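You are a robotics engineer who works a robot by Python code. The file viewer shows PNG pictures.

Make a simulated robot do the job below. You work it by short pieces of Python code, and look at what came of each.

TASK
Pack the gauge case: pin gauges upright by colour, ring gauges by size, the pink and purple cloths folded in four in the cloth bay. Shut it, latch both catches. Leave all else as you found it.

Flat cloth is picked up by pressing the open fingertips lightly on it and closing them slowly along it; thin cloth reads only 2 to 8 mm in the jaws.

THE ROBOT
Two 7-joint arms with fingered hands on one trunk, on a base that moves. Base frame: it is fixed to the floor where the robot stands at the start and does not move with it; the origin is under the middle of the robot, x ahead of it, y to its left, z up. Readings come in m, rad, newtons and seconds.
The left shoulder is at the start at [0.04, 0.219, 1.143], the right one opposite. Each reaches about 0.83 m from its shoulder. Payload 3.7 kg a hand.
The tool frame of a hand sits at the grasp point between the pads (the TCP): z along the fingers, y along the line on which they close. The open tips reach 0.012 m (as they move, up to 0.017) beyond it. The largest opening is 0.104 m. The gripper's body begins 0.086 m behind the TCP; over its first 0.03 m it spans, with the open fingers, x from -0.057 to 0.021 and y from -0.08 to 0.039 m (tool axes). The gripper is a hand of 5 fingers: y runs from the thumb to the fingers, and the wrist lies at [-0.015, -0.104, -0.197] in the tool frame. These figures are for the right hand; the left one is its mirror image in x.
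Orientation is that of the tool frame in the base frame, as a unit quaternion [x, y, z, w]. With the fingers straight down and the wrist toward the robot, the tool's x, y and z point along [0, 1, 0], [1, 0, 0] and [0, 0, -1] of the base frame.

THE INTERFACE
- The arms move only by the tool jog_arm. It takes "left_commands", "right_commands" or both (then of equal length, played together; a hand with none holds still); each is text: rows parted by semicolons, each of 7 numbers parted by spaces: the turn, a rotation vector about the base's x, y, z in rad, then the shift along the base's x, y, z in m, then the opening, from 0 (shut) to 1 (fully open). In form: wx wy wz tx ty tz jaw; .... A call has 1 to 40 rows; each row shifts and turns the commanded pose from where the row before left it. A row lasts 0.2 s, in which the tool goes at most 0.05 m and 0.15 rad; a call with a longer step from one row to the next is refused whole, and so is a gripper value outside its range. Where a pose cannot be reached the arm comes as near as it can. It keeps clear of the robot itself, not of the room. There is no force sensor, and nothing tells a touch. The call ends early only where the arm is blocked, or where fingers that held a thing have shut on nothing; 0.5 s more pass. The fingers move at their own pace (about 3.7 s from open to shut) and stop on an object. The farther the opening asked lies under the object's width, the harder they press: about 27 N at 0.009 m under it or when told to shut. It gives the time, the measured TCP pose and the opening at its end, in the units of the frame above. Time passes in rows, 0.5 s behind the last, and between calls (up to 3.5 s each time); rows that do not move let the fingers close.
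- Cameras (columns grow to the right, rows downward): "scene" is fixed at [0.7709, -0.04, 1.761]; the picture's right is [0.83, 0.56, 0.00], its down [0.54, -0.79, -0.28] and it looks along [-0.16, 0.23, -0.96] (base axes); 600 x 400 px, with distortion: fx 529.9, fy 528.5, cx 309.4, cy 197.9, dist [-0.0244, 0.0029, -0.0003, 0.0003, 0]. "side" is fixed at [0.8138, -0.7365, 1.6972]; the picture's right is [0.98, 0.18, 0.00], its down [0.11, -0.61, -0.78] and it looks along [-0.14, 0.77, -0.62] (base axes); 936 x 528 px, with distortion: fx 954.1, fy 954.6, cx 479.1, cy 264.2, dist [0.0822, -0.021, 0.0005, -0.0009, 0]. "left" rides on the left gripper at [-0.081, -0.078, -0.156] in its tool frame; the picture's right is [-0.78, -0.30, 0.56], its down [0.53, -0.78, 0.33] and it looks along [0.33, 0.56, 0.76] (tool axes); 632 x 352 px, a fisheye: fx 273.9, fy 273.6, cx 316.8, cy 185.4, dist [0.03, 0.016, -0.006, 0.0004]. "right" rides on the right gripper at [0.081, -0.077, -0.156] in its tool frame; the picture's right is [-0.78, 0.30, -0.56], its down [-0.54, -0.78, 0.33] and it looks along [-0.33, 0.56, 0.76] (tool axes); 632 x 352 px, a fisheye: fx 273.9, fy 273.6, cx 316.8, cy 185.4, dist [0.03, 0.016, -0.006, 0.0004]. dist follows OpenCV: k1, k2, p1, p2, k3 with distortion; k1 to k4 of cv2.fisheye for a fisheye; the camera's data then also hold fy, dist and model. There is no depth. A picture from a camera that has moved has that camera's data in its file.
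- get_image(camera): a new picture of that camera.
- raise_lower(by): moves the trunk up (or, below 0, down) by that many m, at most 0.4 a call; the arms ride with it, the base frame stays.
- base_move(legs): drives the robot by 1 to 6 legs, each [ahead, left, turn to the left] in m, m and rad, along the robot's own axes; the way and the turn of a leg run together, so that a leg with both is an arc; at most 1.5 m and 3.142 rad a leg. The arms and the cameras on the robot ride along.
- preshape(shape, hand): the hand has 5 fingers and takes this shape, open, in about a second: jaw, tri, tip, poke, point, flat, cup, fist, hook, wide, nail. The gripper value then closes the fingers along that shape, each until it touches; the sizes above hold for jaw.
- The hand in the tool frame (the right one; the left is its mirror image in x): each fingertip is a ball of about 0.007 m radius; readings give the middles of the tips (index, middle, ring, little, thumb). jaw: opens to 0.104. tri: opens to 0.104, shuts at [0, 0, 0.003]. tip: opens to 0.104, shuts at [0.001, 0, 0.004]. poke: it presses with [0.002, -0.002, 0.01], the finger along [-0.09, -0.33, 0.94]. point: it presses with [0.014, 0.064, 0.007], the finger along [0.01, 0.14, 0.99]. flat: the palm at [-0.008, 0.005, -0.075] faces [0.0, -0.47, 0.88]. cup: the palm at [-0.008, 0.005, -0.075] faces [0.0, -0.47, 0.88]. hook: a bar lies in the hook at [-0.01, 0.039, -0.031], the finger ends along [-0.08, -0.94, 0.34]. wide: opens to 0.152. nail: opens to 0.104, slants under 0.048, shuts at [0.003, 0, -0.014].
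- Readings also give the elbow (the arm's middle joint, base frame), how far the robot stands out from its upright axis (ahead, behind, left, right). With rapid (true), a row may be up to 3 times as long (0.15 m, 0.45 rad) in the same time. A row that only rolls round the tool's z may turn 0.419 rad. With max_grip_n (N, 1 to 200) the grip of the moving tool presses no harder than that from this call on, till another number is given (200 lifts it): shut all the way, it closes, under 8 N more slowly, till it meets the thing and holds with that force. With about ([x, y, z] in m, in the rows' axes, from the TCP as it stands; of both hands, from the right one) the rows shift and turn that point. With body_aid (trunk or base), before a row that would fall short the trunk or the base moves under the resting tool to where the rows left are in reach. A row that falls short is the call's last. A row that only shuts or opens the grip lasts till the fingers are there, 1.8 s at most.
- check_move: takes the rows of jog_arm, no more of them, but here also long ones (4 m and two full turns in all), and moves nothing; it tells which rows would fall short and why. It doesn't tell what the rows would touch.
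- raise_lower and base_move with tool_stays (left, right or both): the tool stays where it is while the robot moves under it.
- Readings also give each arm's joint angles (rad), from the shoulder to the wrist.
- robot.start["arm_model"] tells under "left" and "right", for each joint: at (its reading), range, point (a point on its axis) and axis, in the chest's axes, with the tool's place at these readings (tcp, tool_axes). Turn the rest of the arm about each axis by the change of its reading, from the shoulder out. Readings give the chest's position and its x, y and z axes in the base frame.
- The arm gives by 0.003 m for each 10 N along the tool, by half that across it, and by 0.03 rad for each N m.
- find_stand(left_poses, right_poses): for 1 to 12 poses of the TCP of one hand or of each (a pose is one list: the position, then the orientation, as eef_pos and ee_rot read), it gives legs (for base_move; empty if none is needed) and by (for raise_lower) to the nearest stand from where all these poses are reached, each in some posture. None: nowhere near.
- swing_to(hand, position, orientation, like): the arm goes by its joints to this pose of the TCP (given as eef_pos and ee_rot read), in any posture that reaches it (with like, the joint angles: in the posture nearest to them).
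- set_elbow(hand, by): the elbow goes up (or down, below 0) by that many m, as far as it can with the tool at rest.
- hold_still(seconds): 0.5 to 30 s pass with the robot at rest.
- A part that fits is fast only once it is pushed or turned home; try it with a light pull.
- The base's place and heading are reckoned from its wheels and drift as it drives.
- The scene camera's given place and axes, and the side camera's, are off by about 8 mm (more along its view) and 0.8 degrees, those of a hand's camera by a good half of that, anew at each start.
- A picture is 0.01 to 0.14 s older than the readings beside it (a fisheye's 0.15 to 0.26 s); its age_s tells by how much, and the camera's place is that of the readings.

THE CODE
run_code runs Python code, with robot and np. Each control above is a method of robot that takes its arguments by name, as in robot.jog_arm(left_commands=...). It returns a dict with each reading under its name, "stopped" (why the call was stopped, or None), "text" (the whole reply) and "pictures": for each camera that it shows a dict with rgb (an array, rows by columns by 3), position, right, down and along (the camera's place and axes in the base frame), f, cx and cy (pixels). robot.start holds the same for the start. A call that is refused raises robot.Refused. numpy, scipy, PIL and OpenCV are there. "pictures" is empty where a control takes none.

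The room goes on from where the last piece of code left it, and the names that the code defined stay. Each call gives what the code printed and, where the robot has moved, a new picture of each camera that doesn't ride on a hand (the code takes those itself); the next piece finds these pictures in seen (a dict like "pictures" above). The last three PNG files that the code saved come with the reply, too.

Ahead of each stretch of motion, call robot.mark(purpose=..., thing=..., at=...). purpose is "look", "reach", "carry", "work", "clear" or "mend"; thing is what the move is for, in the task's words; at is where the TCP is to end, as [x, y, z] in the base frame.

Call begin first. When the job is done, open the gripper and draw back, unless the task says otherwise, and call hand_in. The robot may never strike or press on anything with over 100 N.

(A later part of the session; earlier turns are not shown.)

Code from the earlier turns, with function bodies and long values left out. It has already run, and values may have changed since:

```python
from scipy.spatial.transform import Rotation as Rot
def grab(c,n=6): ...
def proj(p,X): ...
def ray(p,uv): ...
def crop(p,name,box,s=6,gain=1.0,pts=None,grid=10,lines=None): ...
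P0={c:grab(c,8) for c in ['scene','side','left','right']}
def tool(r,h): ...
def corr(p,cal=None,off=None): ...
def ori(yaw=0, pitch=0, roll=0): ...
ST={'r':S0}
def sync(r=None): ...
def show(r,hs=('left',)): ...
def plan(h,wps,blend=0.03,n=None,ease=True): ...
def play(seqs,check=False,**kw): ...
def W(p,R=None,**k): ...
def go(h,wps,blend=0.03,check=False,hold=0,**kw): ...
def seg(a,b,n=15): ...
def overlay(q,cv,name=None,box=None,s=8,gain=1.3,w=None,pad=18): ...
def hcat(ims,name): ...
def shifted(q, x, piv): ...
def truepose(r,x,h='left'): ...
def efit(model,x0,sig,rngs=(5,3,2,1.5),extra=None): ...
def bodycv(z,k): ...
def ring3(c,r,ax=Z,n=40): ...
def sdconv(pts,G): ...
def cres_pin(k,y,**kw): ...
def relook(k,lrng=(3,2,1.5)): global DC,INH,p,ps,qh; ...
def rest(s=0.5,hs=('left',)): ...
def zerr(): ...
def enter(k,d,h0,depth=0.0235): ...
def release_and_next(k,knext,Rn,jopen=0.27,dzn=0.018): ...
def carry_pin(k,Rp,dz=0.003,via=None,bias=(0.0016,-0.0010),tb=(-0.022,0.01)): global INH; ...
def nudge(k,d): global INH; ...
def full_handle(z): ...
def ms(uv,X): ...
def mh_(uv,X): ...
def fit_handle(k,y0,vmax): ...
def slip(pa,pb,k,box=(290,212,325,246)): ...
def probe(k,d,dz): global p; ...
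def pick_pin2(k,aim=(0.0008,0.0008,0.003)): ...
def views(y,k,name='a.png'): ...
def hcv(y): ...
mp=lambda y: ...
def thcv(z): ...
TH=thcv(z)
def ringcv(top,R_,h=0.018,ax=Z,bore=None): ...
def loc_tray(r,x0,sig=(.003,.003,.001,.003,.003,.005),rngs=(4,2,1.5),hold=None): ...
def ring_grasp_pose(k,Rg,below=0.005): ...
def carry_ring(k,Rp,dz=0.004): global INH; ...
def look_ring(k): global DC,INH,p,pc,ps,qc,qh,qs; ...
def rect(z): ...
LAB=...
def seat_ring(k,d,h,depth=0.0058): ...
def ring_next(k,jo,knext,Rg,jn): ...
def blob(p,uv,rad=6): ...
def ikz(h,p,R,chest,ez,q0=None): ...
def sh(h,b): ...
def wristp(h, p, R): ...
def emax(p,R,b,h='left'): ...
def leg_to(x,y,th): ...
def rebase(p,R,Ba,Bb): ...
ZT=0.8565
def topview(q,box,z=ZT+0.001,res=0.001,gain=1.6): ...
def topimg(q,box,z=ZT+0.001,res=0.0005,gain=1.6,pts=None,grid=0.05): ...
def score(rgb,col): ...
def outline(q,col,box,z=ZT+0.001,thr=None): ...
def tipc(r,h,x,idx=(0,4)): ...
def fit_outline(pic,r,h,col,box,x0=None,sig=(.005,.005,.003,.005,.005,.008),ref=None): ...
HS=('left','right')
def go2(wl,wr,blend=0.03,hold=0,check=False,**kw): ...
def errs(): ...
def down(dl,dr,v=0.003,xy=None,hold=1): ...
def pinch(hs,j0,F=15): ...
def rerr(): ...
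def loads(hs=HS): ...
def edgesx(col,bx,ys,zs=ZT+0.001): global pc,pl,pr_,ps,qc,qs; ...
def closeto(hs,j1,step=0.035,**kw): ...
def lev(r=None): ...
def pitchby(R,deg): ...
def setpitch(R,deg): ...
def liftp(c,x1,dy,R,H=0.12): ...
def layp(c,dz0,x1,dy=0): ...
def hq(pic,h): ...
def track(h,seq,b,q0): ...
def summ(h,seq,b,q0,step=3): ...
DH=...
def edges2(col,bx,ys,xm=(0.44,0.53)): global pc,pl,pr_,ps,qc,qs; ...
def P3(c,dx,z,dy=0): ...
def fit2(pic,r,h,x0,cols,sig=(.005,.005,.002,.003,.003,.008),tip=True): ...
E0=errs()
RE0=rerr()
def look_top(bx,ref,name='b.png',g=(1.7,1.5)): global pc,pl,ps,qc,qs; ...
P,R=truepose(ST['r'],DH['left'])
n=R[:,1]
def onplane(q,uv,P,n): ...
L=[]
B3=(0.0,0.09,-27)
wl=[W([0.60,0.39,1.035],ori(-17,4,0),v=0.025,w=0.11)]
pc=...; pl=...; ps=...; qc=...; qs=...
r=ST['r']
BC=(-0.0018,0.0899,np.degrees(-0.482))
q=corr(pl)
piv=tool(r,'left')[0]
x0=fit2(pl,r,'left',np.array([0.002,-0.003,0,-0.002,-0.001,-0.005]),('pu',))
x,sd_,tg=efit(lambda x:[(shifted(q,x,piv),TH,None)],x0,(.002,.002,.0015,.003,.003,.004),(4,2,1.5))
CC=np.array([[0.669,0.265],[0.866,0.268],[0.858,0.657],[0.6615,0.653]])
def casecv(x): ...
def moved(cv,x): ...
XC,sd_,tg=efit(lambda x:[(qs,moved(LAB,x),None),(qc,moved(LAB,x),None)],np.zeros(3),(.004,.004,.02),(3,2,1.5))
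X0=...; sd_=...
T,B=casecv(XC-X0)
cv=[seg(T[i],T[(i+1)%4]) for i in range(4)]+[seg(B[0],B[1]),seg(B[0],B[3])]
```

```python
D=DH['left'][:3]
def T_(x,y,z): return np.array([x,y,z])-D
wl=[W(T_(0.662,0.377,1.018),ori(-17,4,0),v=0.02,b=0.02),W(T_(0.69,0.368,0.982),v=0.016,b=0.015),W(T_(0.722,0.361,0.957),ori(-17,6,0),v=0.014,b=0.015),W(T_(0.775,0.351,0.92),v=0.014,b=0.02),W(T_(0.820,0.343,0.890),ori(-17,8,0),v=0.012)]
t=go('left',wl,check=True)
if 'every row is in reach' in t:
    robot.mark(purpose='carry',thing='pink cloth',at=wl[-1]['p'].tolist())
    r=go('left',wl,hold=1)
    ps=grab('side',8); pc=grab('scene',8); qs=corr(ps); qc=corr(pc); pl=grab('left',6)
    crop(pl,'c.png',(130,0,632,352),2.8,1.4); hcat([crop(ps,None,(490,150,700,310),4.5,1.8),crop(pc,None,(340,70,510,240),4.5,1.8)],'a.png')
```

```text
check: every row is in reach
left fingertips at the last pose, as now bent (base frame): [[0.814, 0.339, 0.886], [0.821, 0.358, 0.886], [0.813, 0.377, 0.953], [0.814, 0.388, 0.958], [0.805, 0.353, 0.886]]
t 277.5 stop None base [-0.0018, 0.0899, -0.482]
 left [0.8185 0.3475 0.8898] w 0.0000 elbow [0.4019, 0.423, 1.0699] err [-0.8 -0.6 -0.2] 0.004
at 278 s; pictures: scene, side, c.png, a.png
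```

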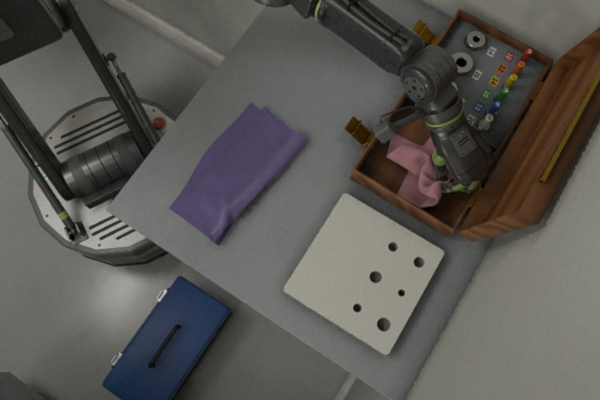

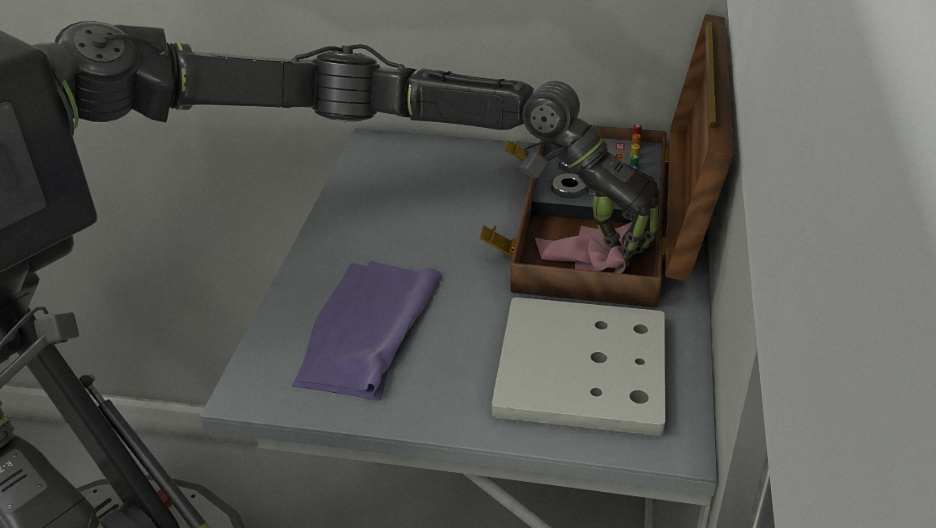

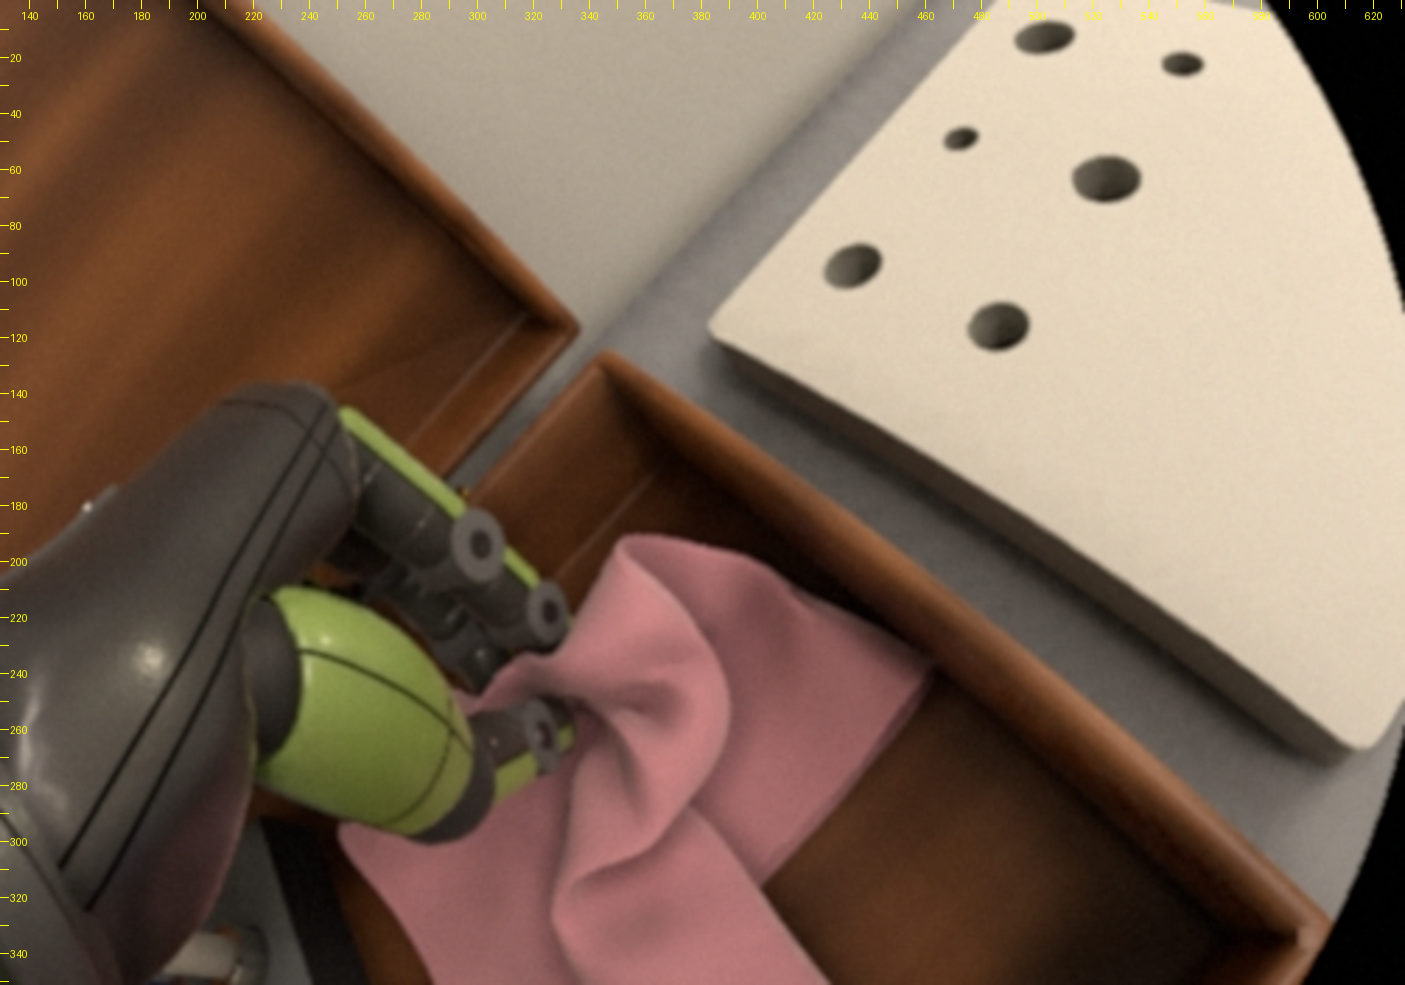

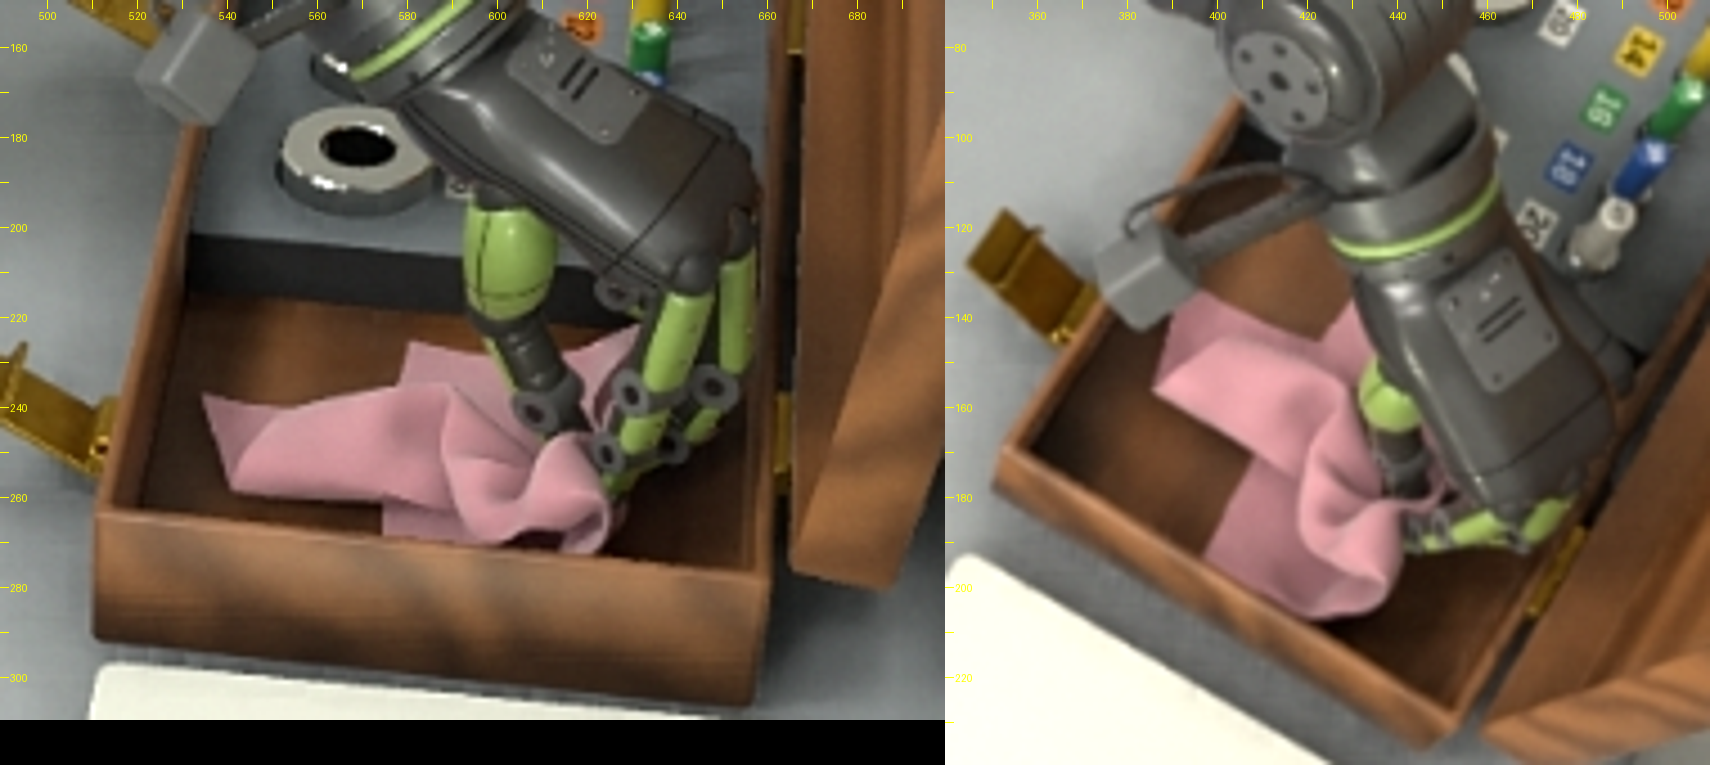

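```python
wl=[W(T_(0.80,0.346,0.93),v=0.016,b=0.02),W(T_(0.76,0.355,1.03),ori(-14,4,0),v=0.025,b=0.03),W(T_(0.70,0.365,1.075),v=0.03,b=0.03),W(T_(0.56,0.40,1.07),ori(-5,0,0),v=0.035,b=0.04),W(T_(0.42,0.435,1.025),ori(0,0,0),v=0.03)]
s_=plan('left',wl); print(max(emax(p_,R_,BC)[1] for p_,R_,j in s_),len(s_))
t=go('left',wl,check=True)
if 'every row is in reach' in t:
    robot.mark(purpose='mend',thing='pink cloth',at=T_(0.53,0.435,0.88).tolist())
    r=go('left',wl,hold=2)
    ps=grab('side',8); pc=grab('scene',8); qs=corr(ps); qc=corr(pc); pl=grab('left',6)
    crop(pl,'c.png',(200,100,520,352),3.5,1.5); hcat([crop(ps,None,(290,70,440,240),5.5,1.8),crop(pc,None,(200,0,340,110),6,1.6)],'a.png')
```

```text
0.585 20
check: every row is in reach
left fingertips at the last pose, as now bent (base frame): [[0.417, 0.43, 1.022], [0.418, 0.45, 1.021], [0.414, 0.466, 1.09], [0.413, 0.477, 1.095], [0.404, 0.442, 1.023]]
t 282.6 stop None base [-0.0018, 0.0899, -0.482]
 left [0.4181 0.4399 1.025 ] w 0.0000 elbow [0.043, 0.5628, 1.191] err [-1.2 -0.2 -0. ] 0.003
at 283 s; pictures: scene, side, c.png, a.png
```

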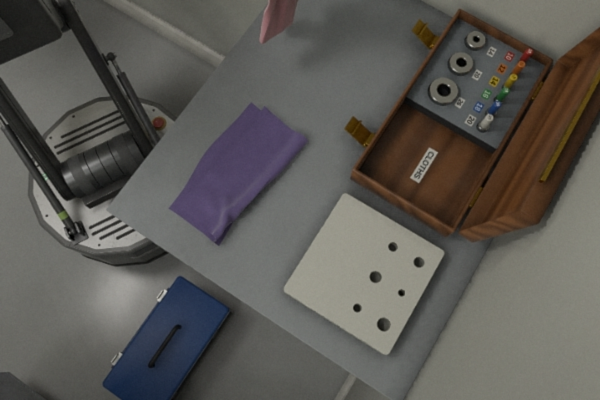

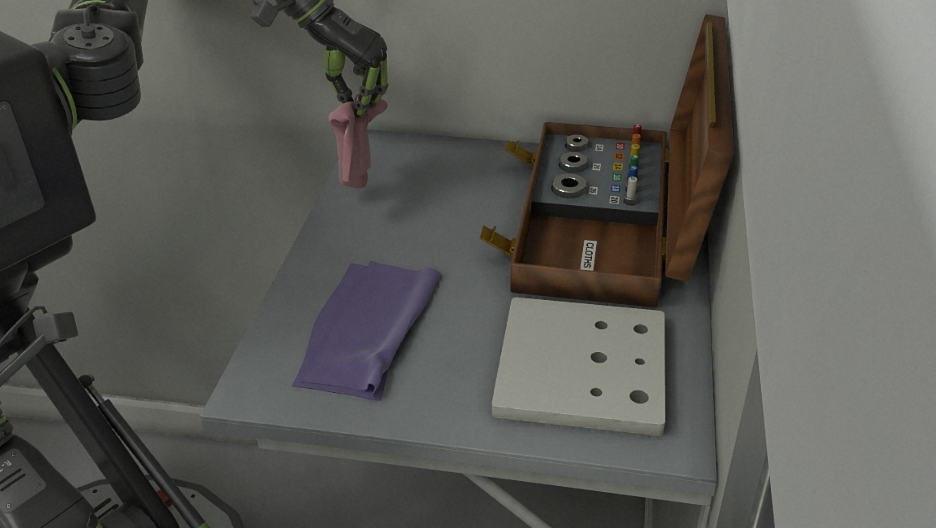

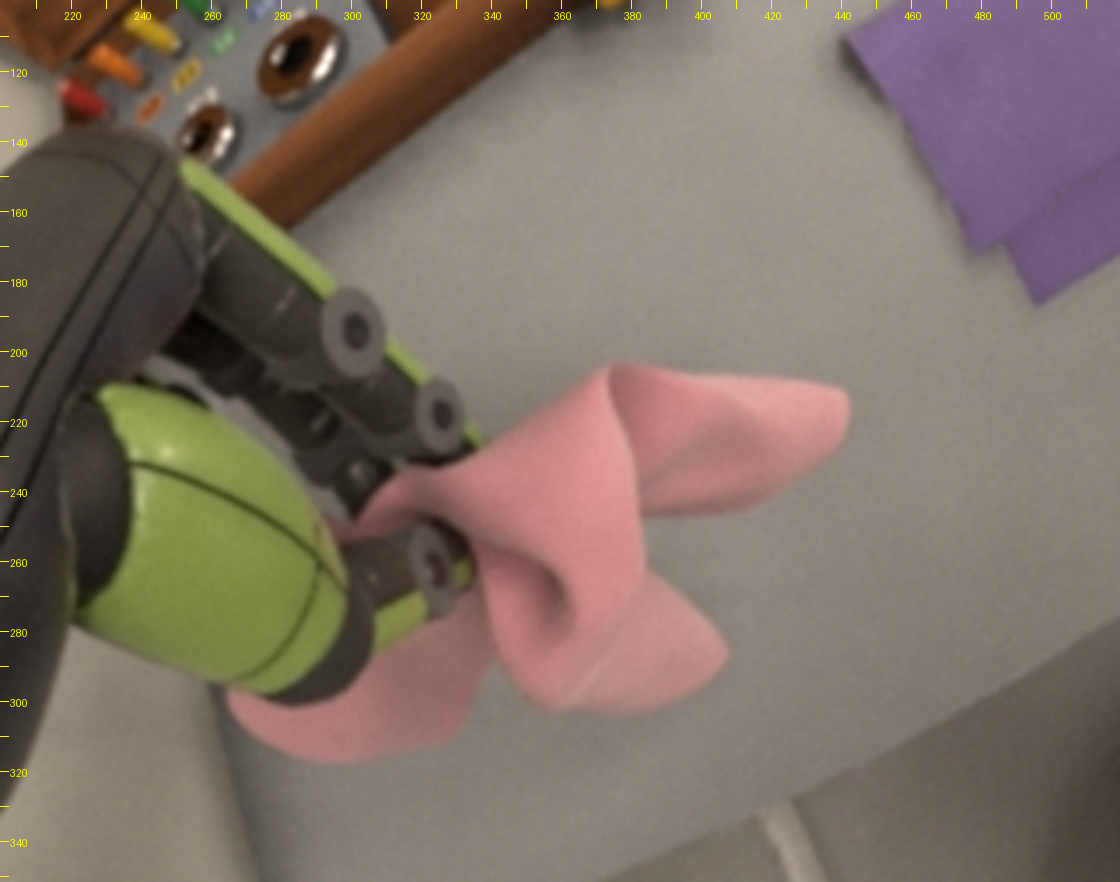

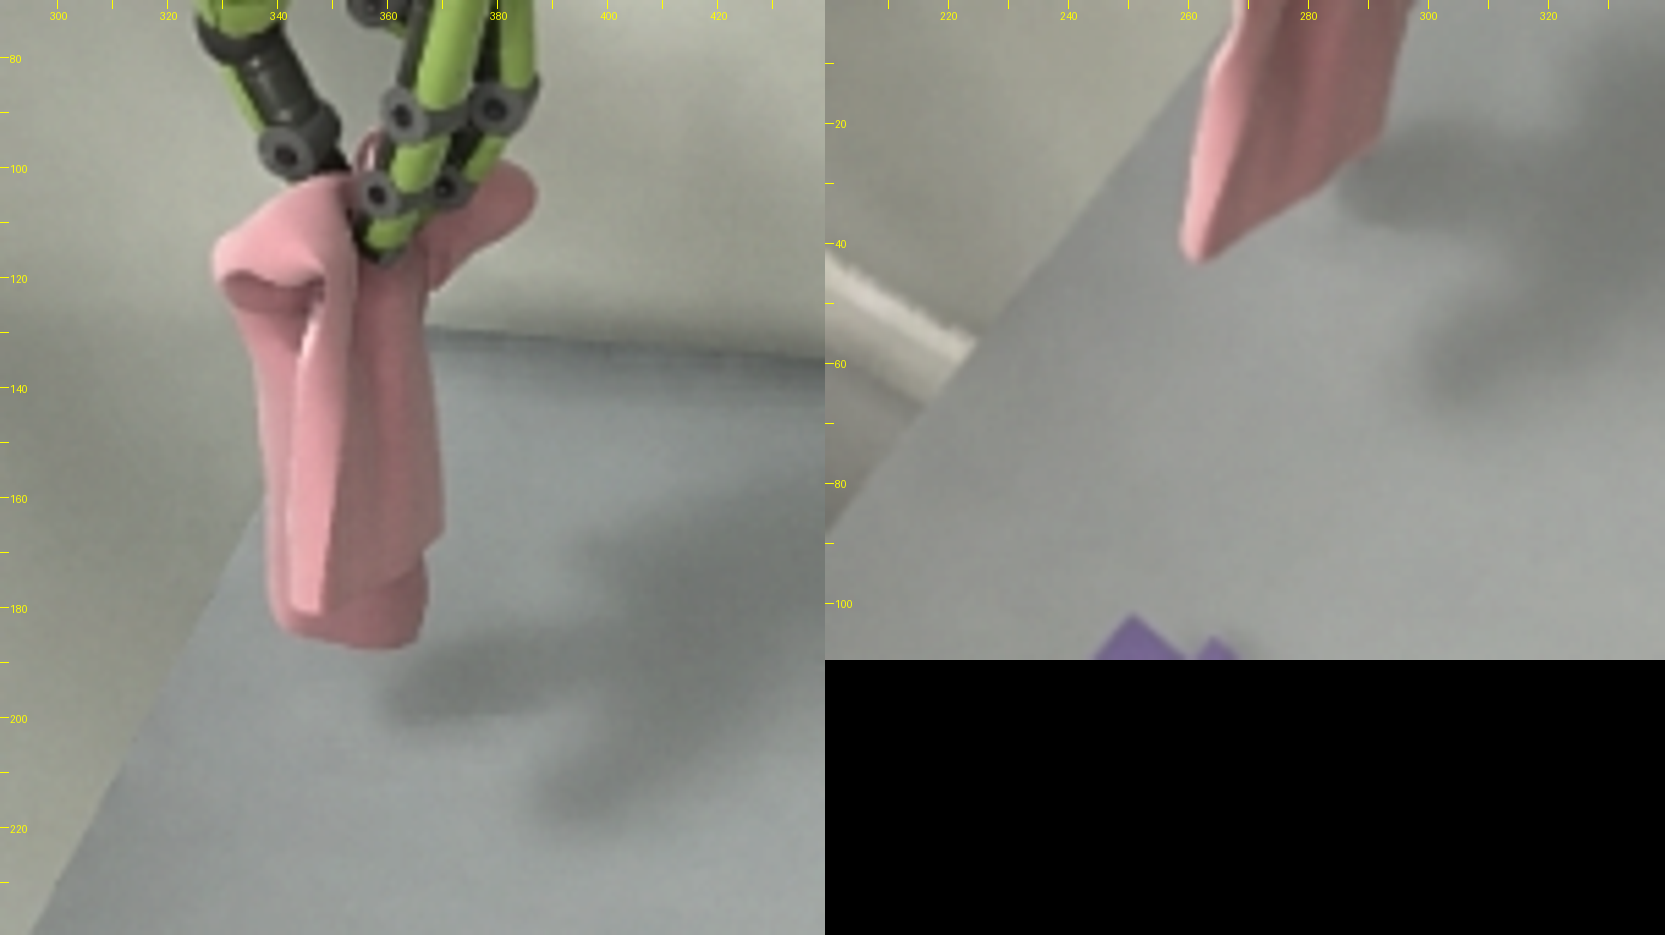

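```python
import inspect
ps=grab('side',6); pc=grab('scene',6); pl=grab('left',3)
crop(ps,'a.png',(0,0,936,528),s=1.6,gain=1.4,grid=50)
crop(pc,'b.png',(0,0,600,400),s=2.4,gain=1.3,grid=50)
crop(pl,'c.png',(0,0,632,352),s=2,gain=1.3,grid=50)
print(ST['r']['text'])
```

```text
time: 282.6
left_eef_pos: [0.4181, 0.4399, 1.025]
left_ee_rot: [0.707, 0.708, 0.001, 0.001]
left_width: 0.0
left_shape: tri
left_fingertips: [[-0.0098, -0.0017, 0.0032], [0.0099, -0.001, 0.0041], [0.0251, -0.005, -0.0652], [0.0363, -0.0058, -0.0702], [0.0021, -0.0152, 0.0015]]
left_joint angles: [1.389, 2.426, -1.183, 2.356, 1.553, -1.082, 0.515]
left_elbow: [0.043, 0.5628, 1.191]
right_eef_pos: [0.3922, -0.3101, 0.9805]
right_ee_rot: [0.852, 0.523, -0.001, 0.001]
right_width: 0.0571
right_shape: jaw
right_fingertips: [[0.0064, 0.0352, 0.0044], [-0.0105, 0.035, 0.0045], [-0.0284, 0.0364, -0.0002], [-0.0431, 0.0377, -0.0116], [0.0003, -0.0372, 0.0035]]
right_joint angles: [1.56, 0.81, -1.44, 1.89, -2.107, 1.381, -2.049]
right_elbow: [0.0411, -0.4241, 1.1431]
left joints allow a turn about the tool's z of: [3.491, -2.967]
trunk travel left (down, up): [-0.38, 0.091]
robot x, y, heading: [-0.0018, 0.0899, -0.482]
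stands out: [0.6, 0.36, 0.57, 0.5]
chest position: [0.0007, 0.0884, 1.1421]
chest axes: [[0.8869, -0.4621, 0.0], [0.4621, 0.8869, -0.0008], [0.0004, 0.0007, 1.0]]
at 283 s; pictures: a.png, b.png, c.png
```

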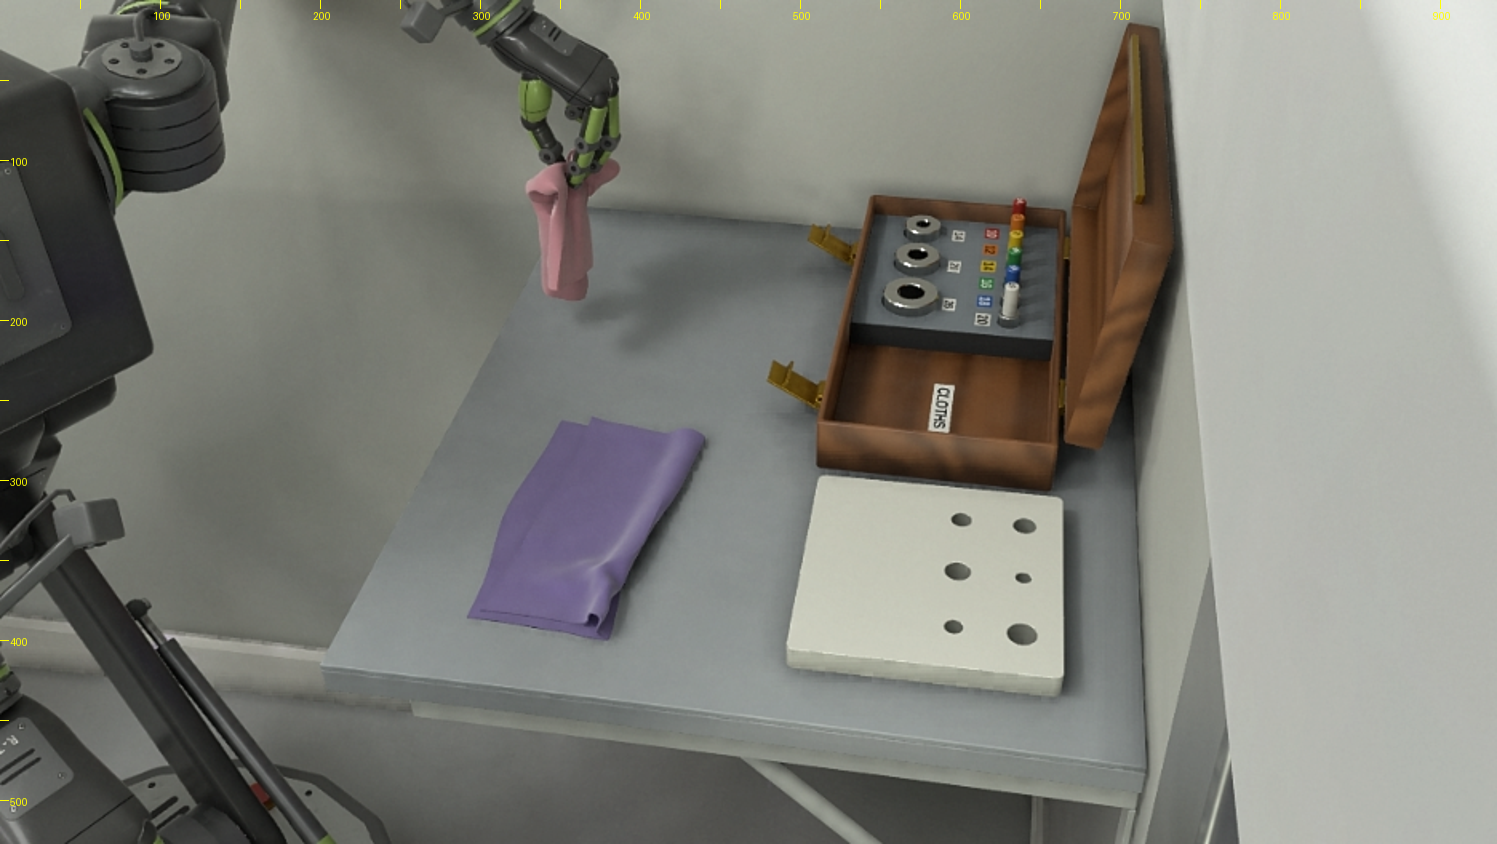

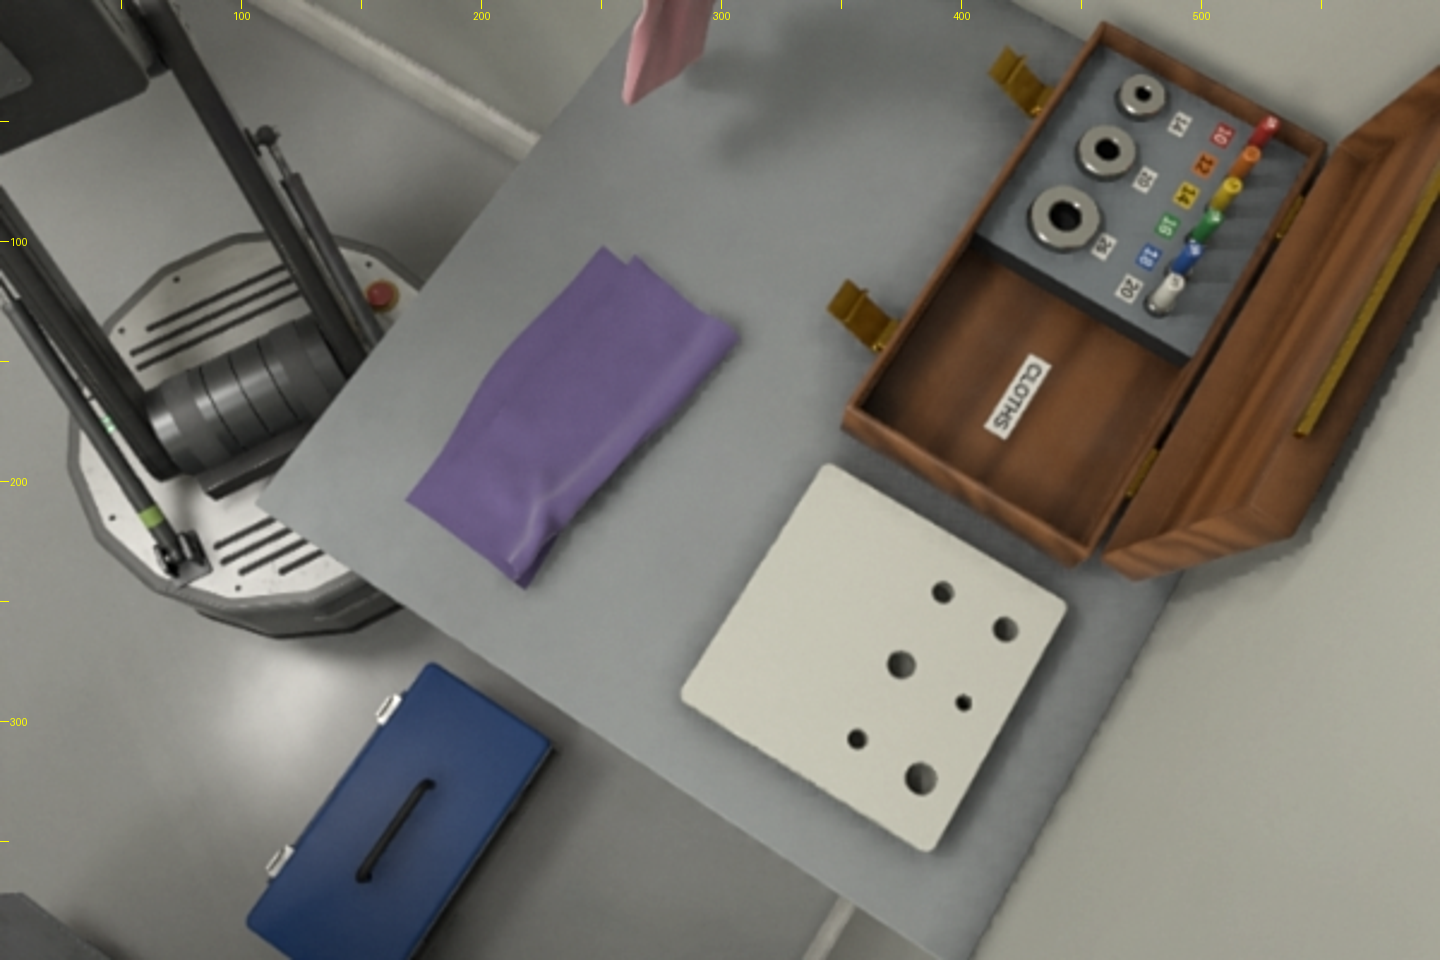

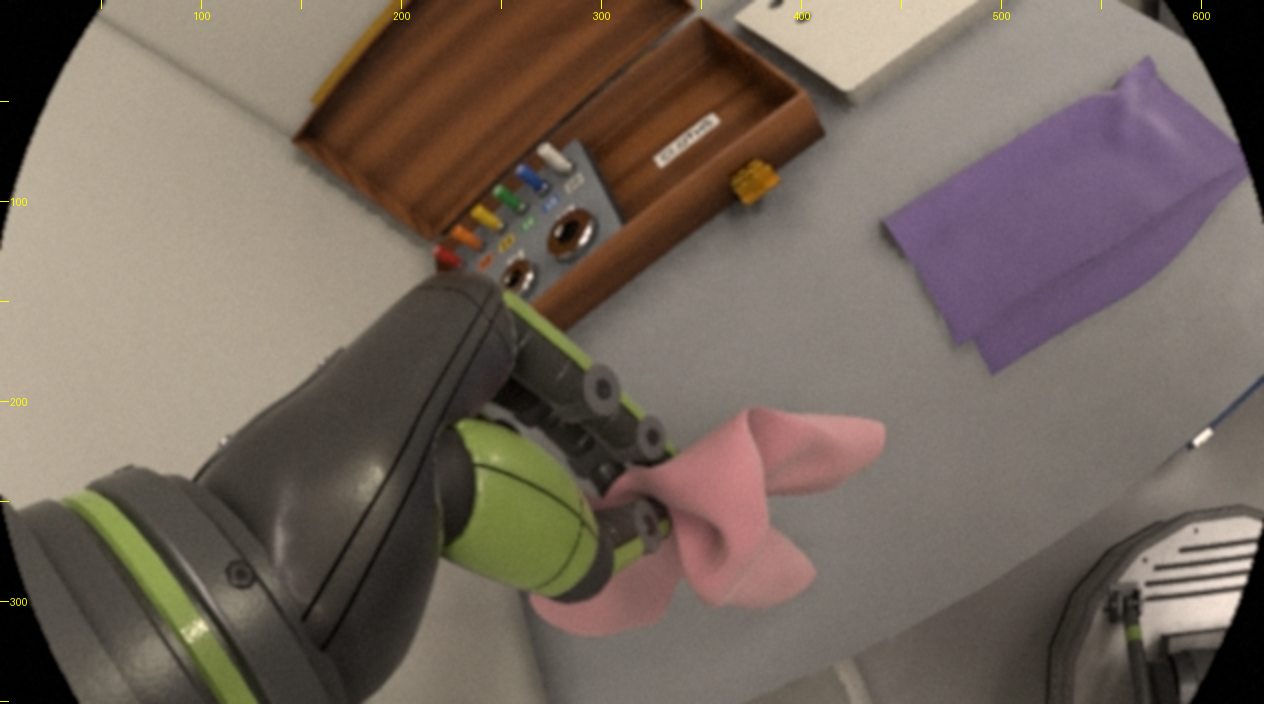

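```python
ps=grab('side',10); pc=grab('scene',10); pl=grab('left',8)
a=crop(ps,None,(300,70,420,210),s=6,gain=1.6,grid=20)
b=crop(pl,None,(240,180,460,330),s=4.5,gain=1.5,grid=20)
hcat([a,b],'a.png')
look_top((0.40,0.60,0.01,0.31),None,'b.png')
crop(ps,'c.png',(280,245,460,410),s=6,gain=1.9,grid=20)
```

```text
at 283 s; pictures: a.png, b.png, c.png
```

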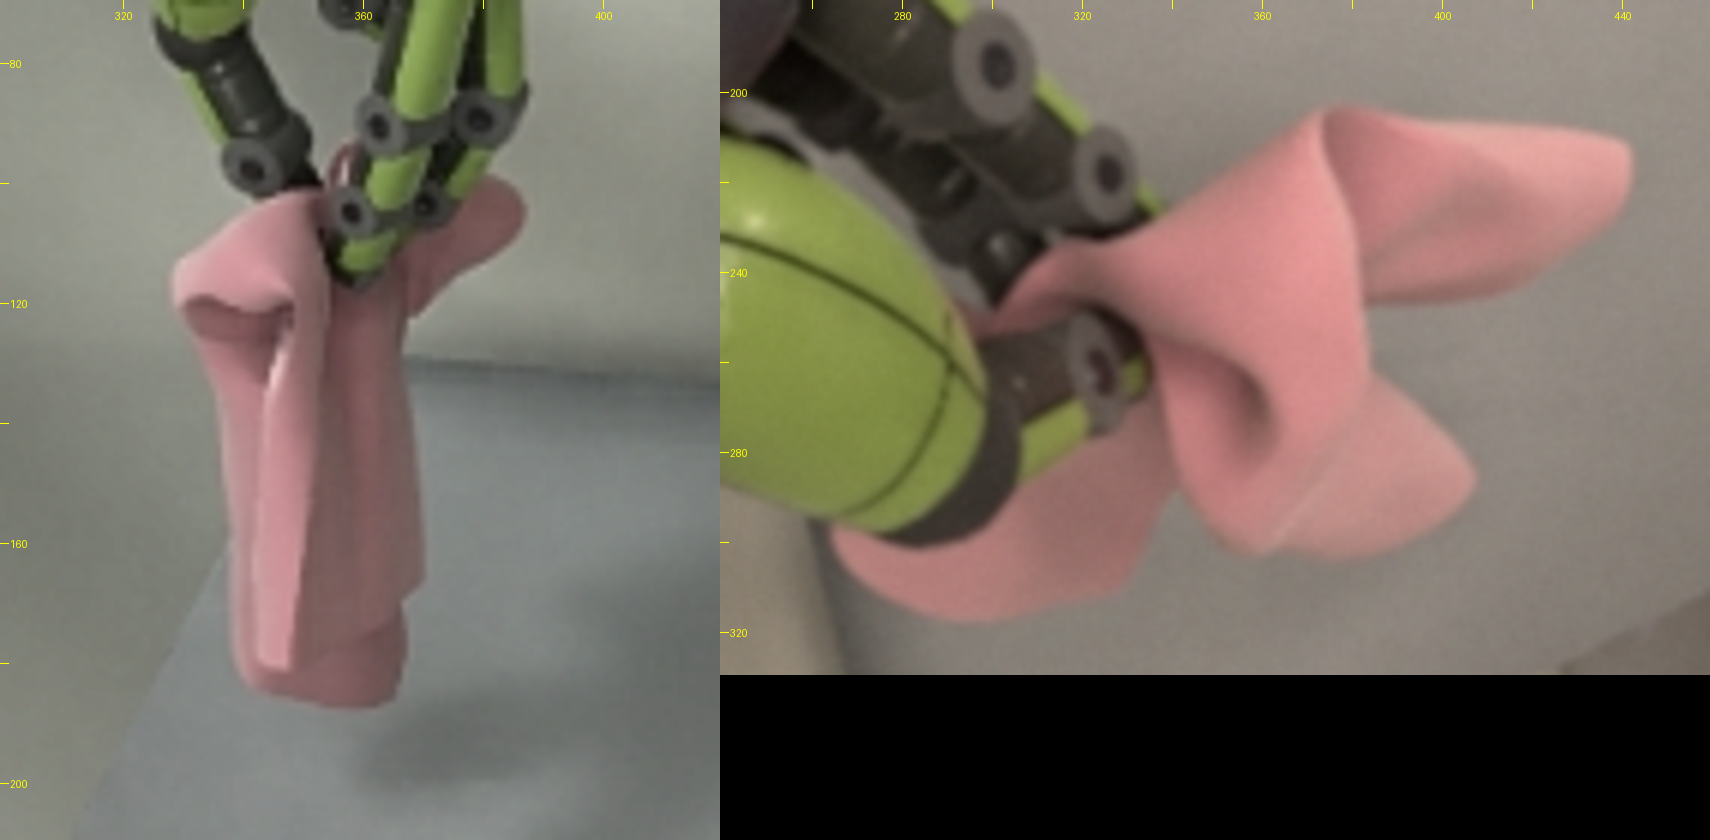

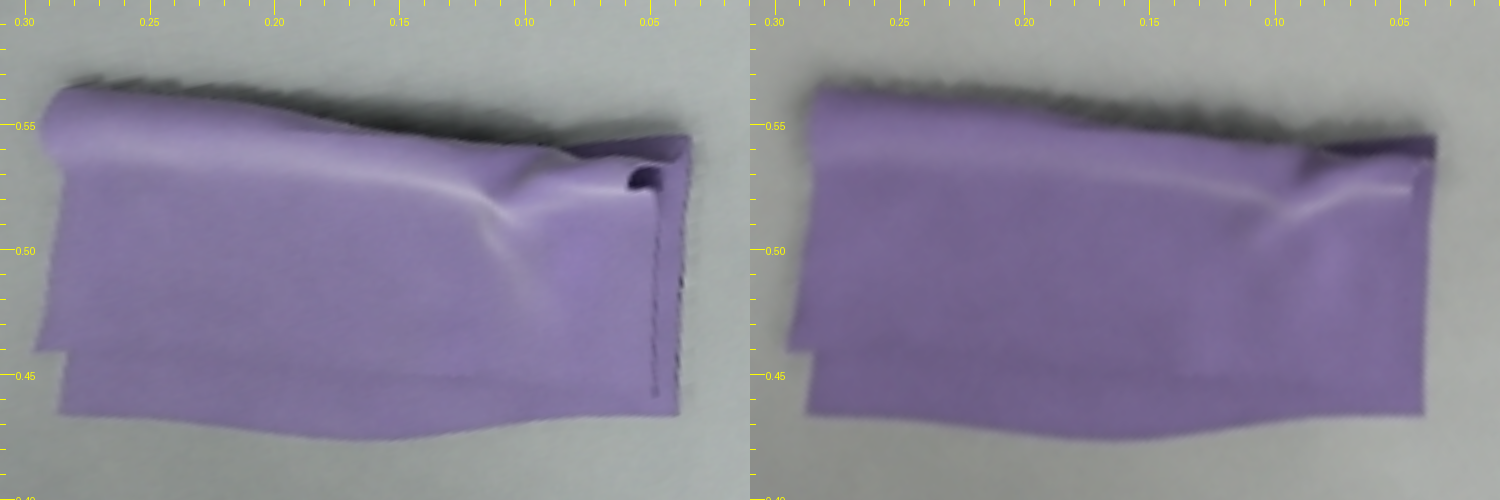

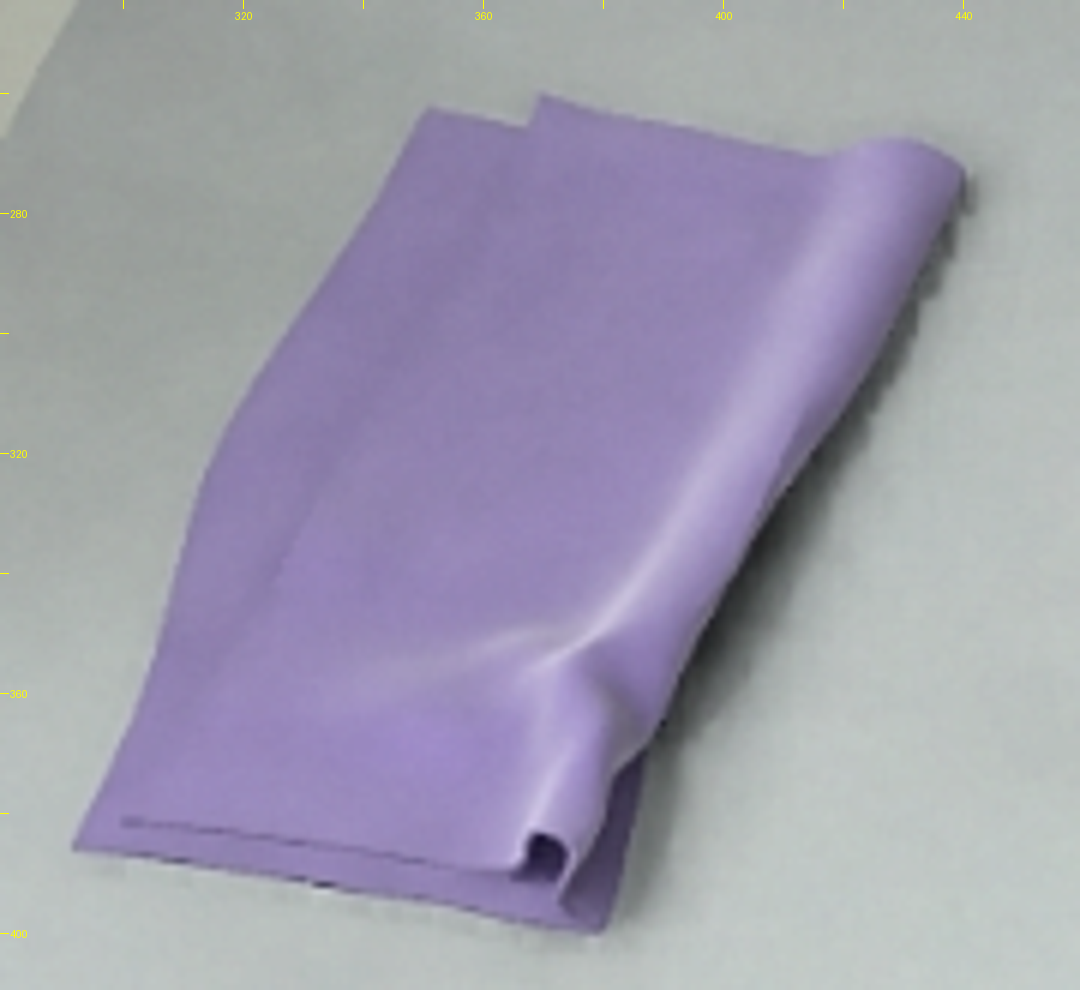

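```python
sync()
q0=np.array(ST['r']['left_joint angles'])
wp=[W((0.428,0.442,0.998),ori(0,0),v=0.025),W((0.468,0.445,0.947),ori(-3,0),v=0.025),W((0.510,0.445,0.905),ori(-5,2),v=0.025),W((0.543,0.445,0.882),ori(-5,4),v=0.02)]
s=plan('left',wp); print(len(s)); q1=summ('left',s,BC,q0)
play({'left':s},check=True)
for p in [(0.535,0.167,0.87),(0.47,0.17,0.87)]:
    print(emax(p,ori(-93),BC))
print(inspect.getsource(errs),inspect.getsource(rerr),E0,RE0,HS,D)
```

```text
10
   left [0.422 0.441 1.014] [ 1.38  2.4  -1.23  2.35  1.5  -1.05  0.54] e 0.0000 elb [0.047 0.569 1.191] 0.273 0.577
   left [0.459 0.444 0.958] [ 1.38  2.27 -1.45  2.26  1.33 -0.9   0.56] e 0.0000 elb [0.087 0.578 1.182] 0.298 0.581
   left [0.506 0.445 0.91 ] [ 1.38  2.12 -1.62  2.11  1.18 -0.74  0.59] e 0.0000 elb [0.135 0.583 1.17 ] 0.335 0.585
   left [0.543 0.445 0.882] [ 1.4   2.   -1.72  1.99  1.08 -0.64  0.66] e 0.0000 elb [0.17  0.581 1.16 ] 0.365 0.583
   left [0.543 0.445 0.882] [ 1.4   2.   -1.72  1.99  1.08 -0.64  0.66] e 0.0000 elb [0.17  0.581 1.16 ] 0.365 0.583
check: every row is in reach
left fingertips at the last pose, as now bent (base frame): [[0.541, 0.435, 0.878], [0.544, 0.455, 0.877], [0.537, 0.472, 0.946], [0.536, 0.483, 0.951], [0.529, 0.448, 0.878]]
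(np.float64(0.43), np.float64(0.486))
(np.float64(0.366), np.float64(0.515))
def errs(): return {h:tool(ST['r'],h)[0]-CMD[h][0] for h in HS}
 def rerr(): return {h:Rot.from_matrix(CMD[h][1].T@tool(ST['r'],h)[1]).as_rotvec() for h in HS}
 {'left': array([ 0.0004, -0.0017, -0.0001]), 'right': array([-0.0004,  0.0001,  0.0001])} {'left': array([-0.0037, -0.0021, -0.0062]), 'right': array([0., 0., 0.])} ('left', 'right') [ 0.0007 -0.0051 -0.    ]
at 283 s; pictures: scene, side
```

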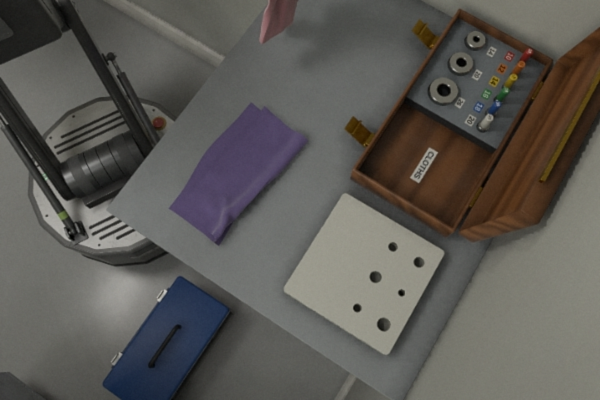

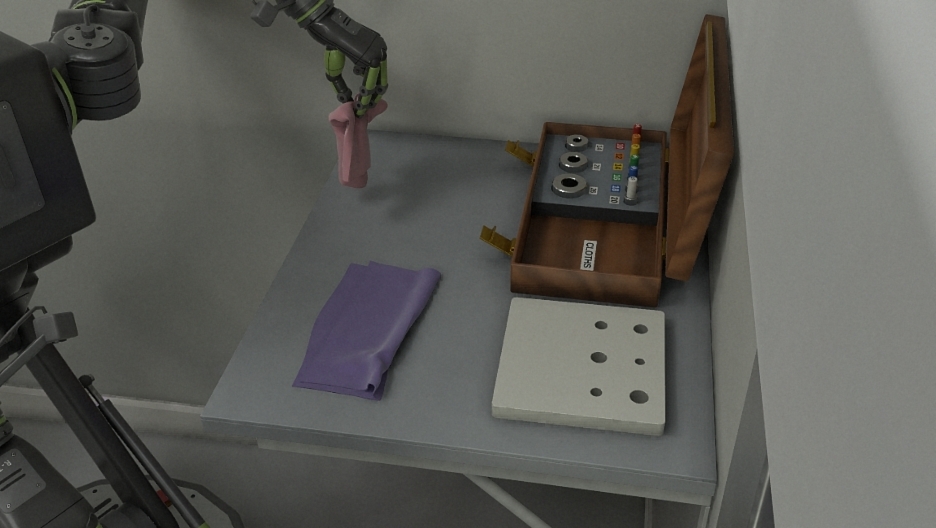

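```python
wp=[W((0.428,0.434,0.998),ori(2,0),v=0.025),W((0.468,0.428,0.947),ori(4,0),v=0.025),W((0.510,0.426,0.905),ori(4,2),v=0.025),W((0.540,0.427,0.882),ori(4,4),v=0.02)]
s=plan('left',wp); q1=summ('left',s,BC,q0)
robot.mark(purpose='mend',thing='pink cloth',at=[0.54,0.427,0.882])
play({'left':s})
ps=grab('side',6); pc=grab('scene',6); pl=grab('left',4)
a=crop(ps,None,(300,90,520,270),s=4,gain=1.6,grid=20)
b=crop(pl,None,(220,140,480,350),s=3.4,gain=1.5,grid=20)
hcat([a,b],'a.png')
```

```text
left [0.422 0.438 1.015] [ 1.38  2.39 -1.22  2.36  1.49 -1.06  0.57] e 0.0000 elb [0.049 0.569 1.192] 0.27 0.577
   left [0.458 0.43  0.96 ] [ 1.36  2.24 -1.42  2.32  1.21 -0.97  0.79] e 0.0000 elb [0.097 0.579 1.184] 0.28 0.583
   left [0.504 0.426 0.911] [ 1.36  2.07 -1.59  2.2   0.98 -0.87  0.94] e 0.0000 elb [0.149 0.582 1.171] 0.312 0.585
   left [0.54  0.427 0.882] [ 1.37  1.96 -1.7   2.09  0.85 -0.78  1.04] e 0.0000 elb [0.183 0.579 1.161] 0.341 0.582
   left [0.54  0.427 0.882] [ 1.37  1.96 -1.7   2.09  0.85 -0.78  1.04] e 0.0000 elb [0.183 0.579 1.161] 0.341 0.582
t 285.2 stop None base [-0.0018, 0.0899, -0.482]
 left [0.5412 0.4272 0.8809] w 0.0000 elbow [0.1829, 0.5769, 1.164] err [ 1.2  0.2 -1.1] 0.004
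at 285 s; pictures: scene, side, a.png
```

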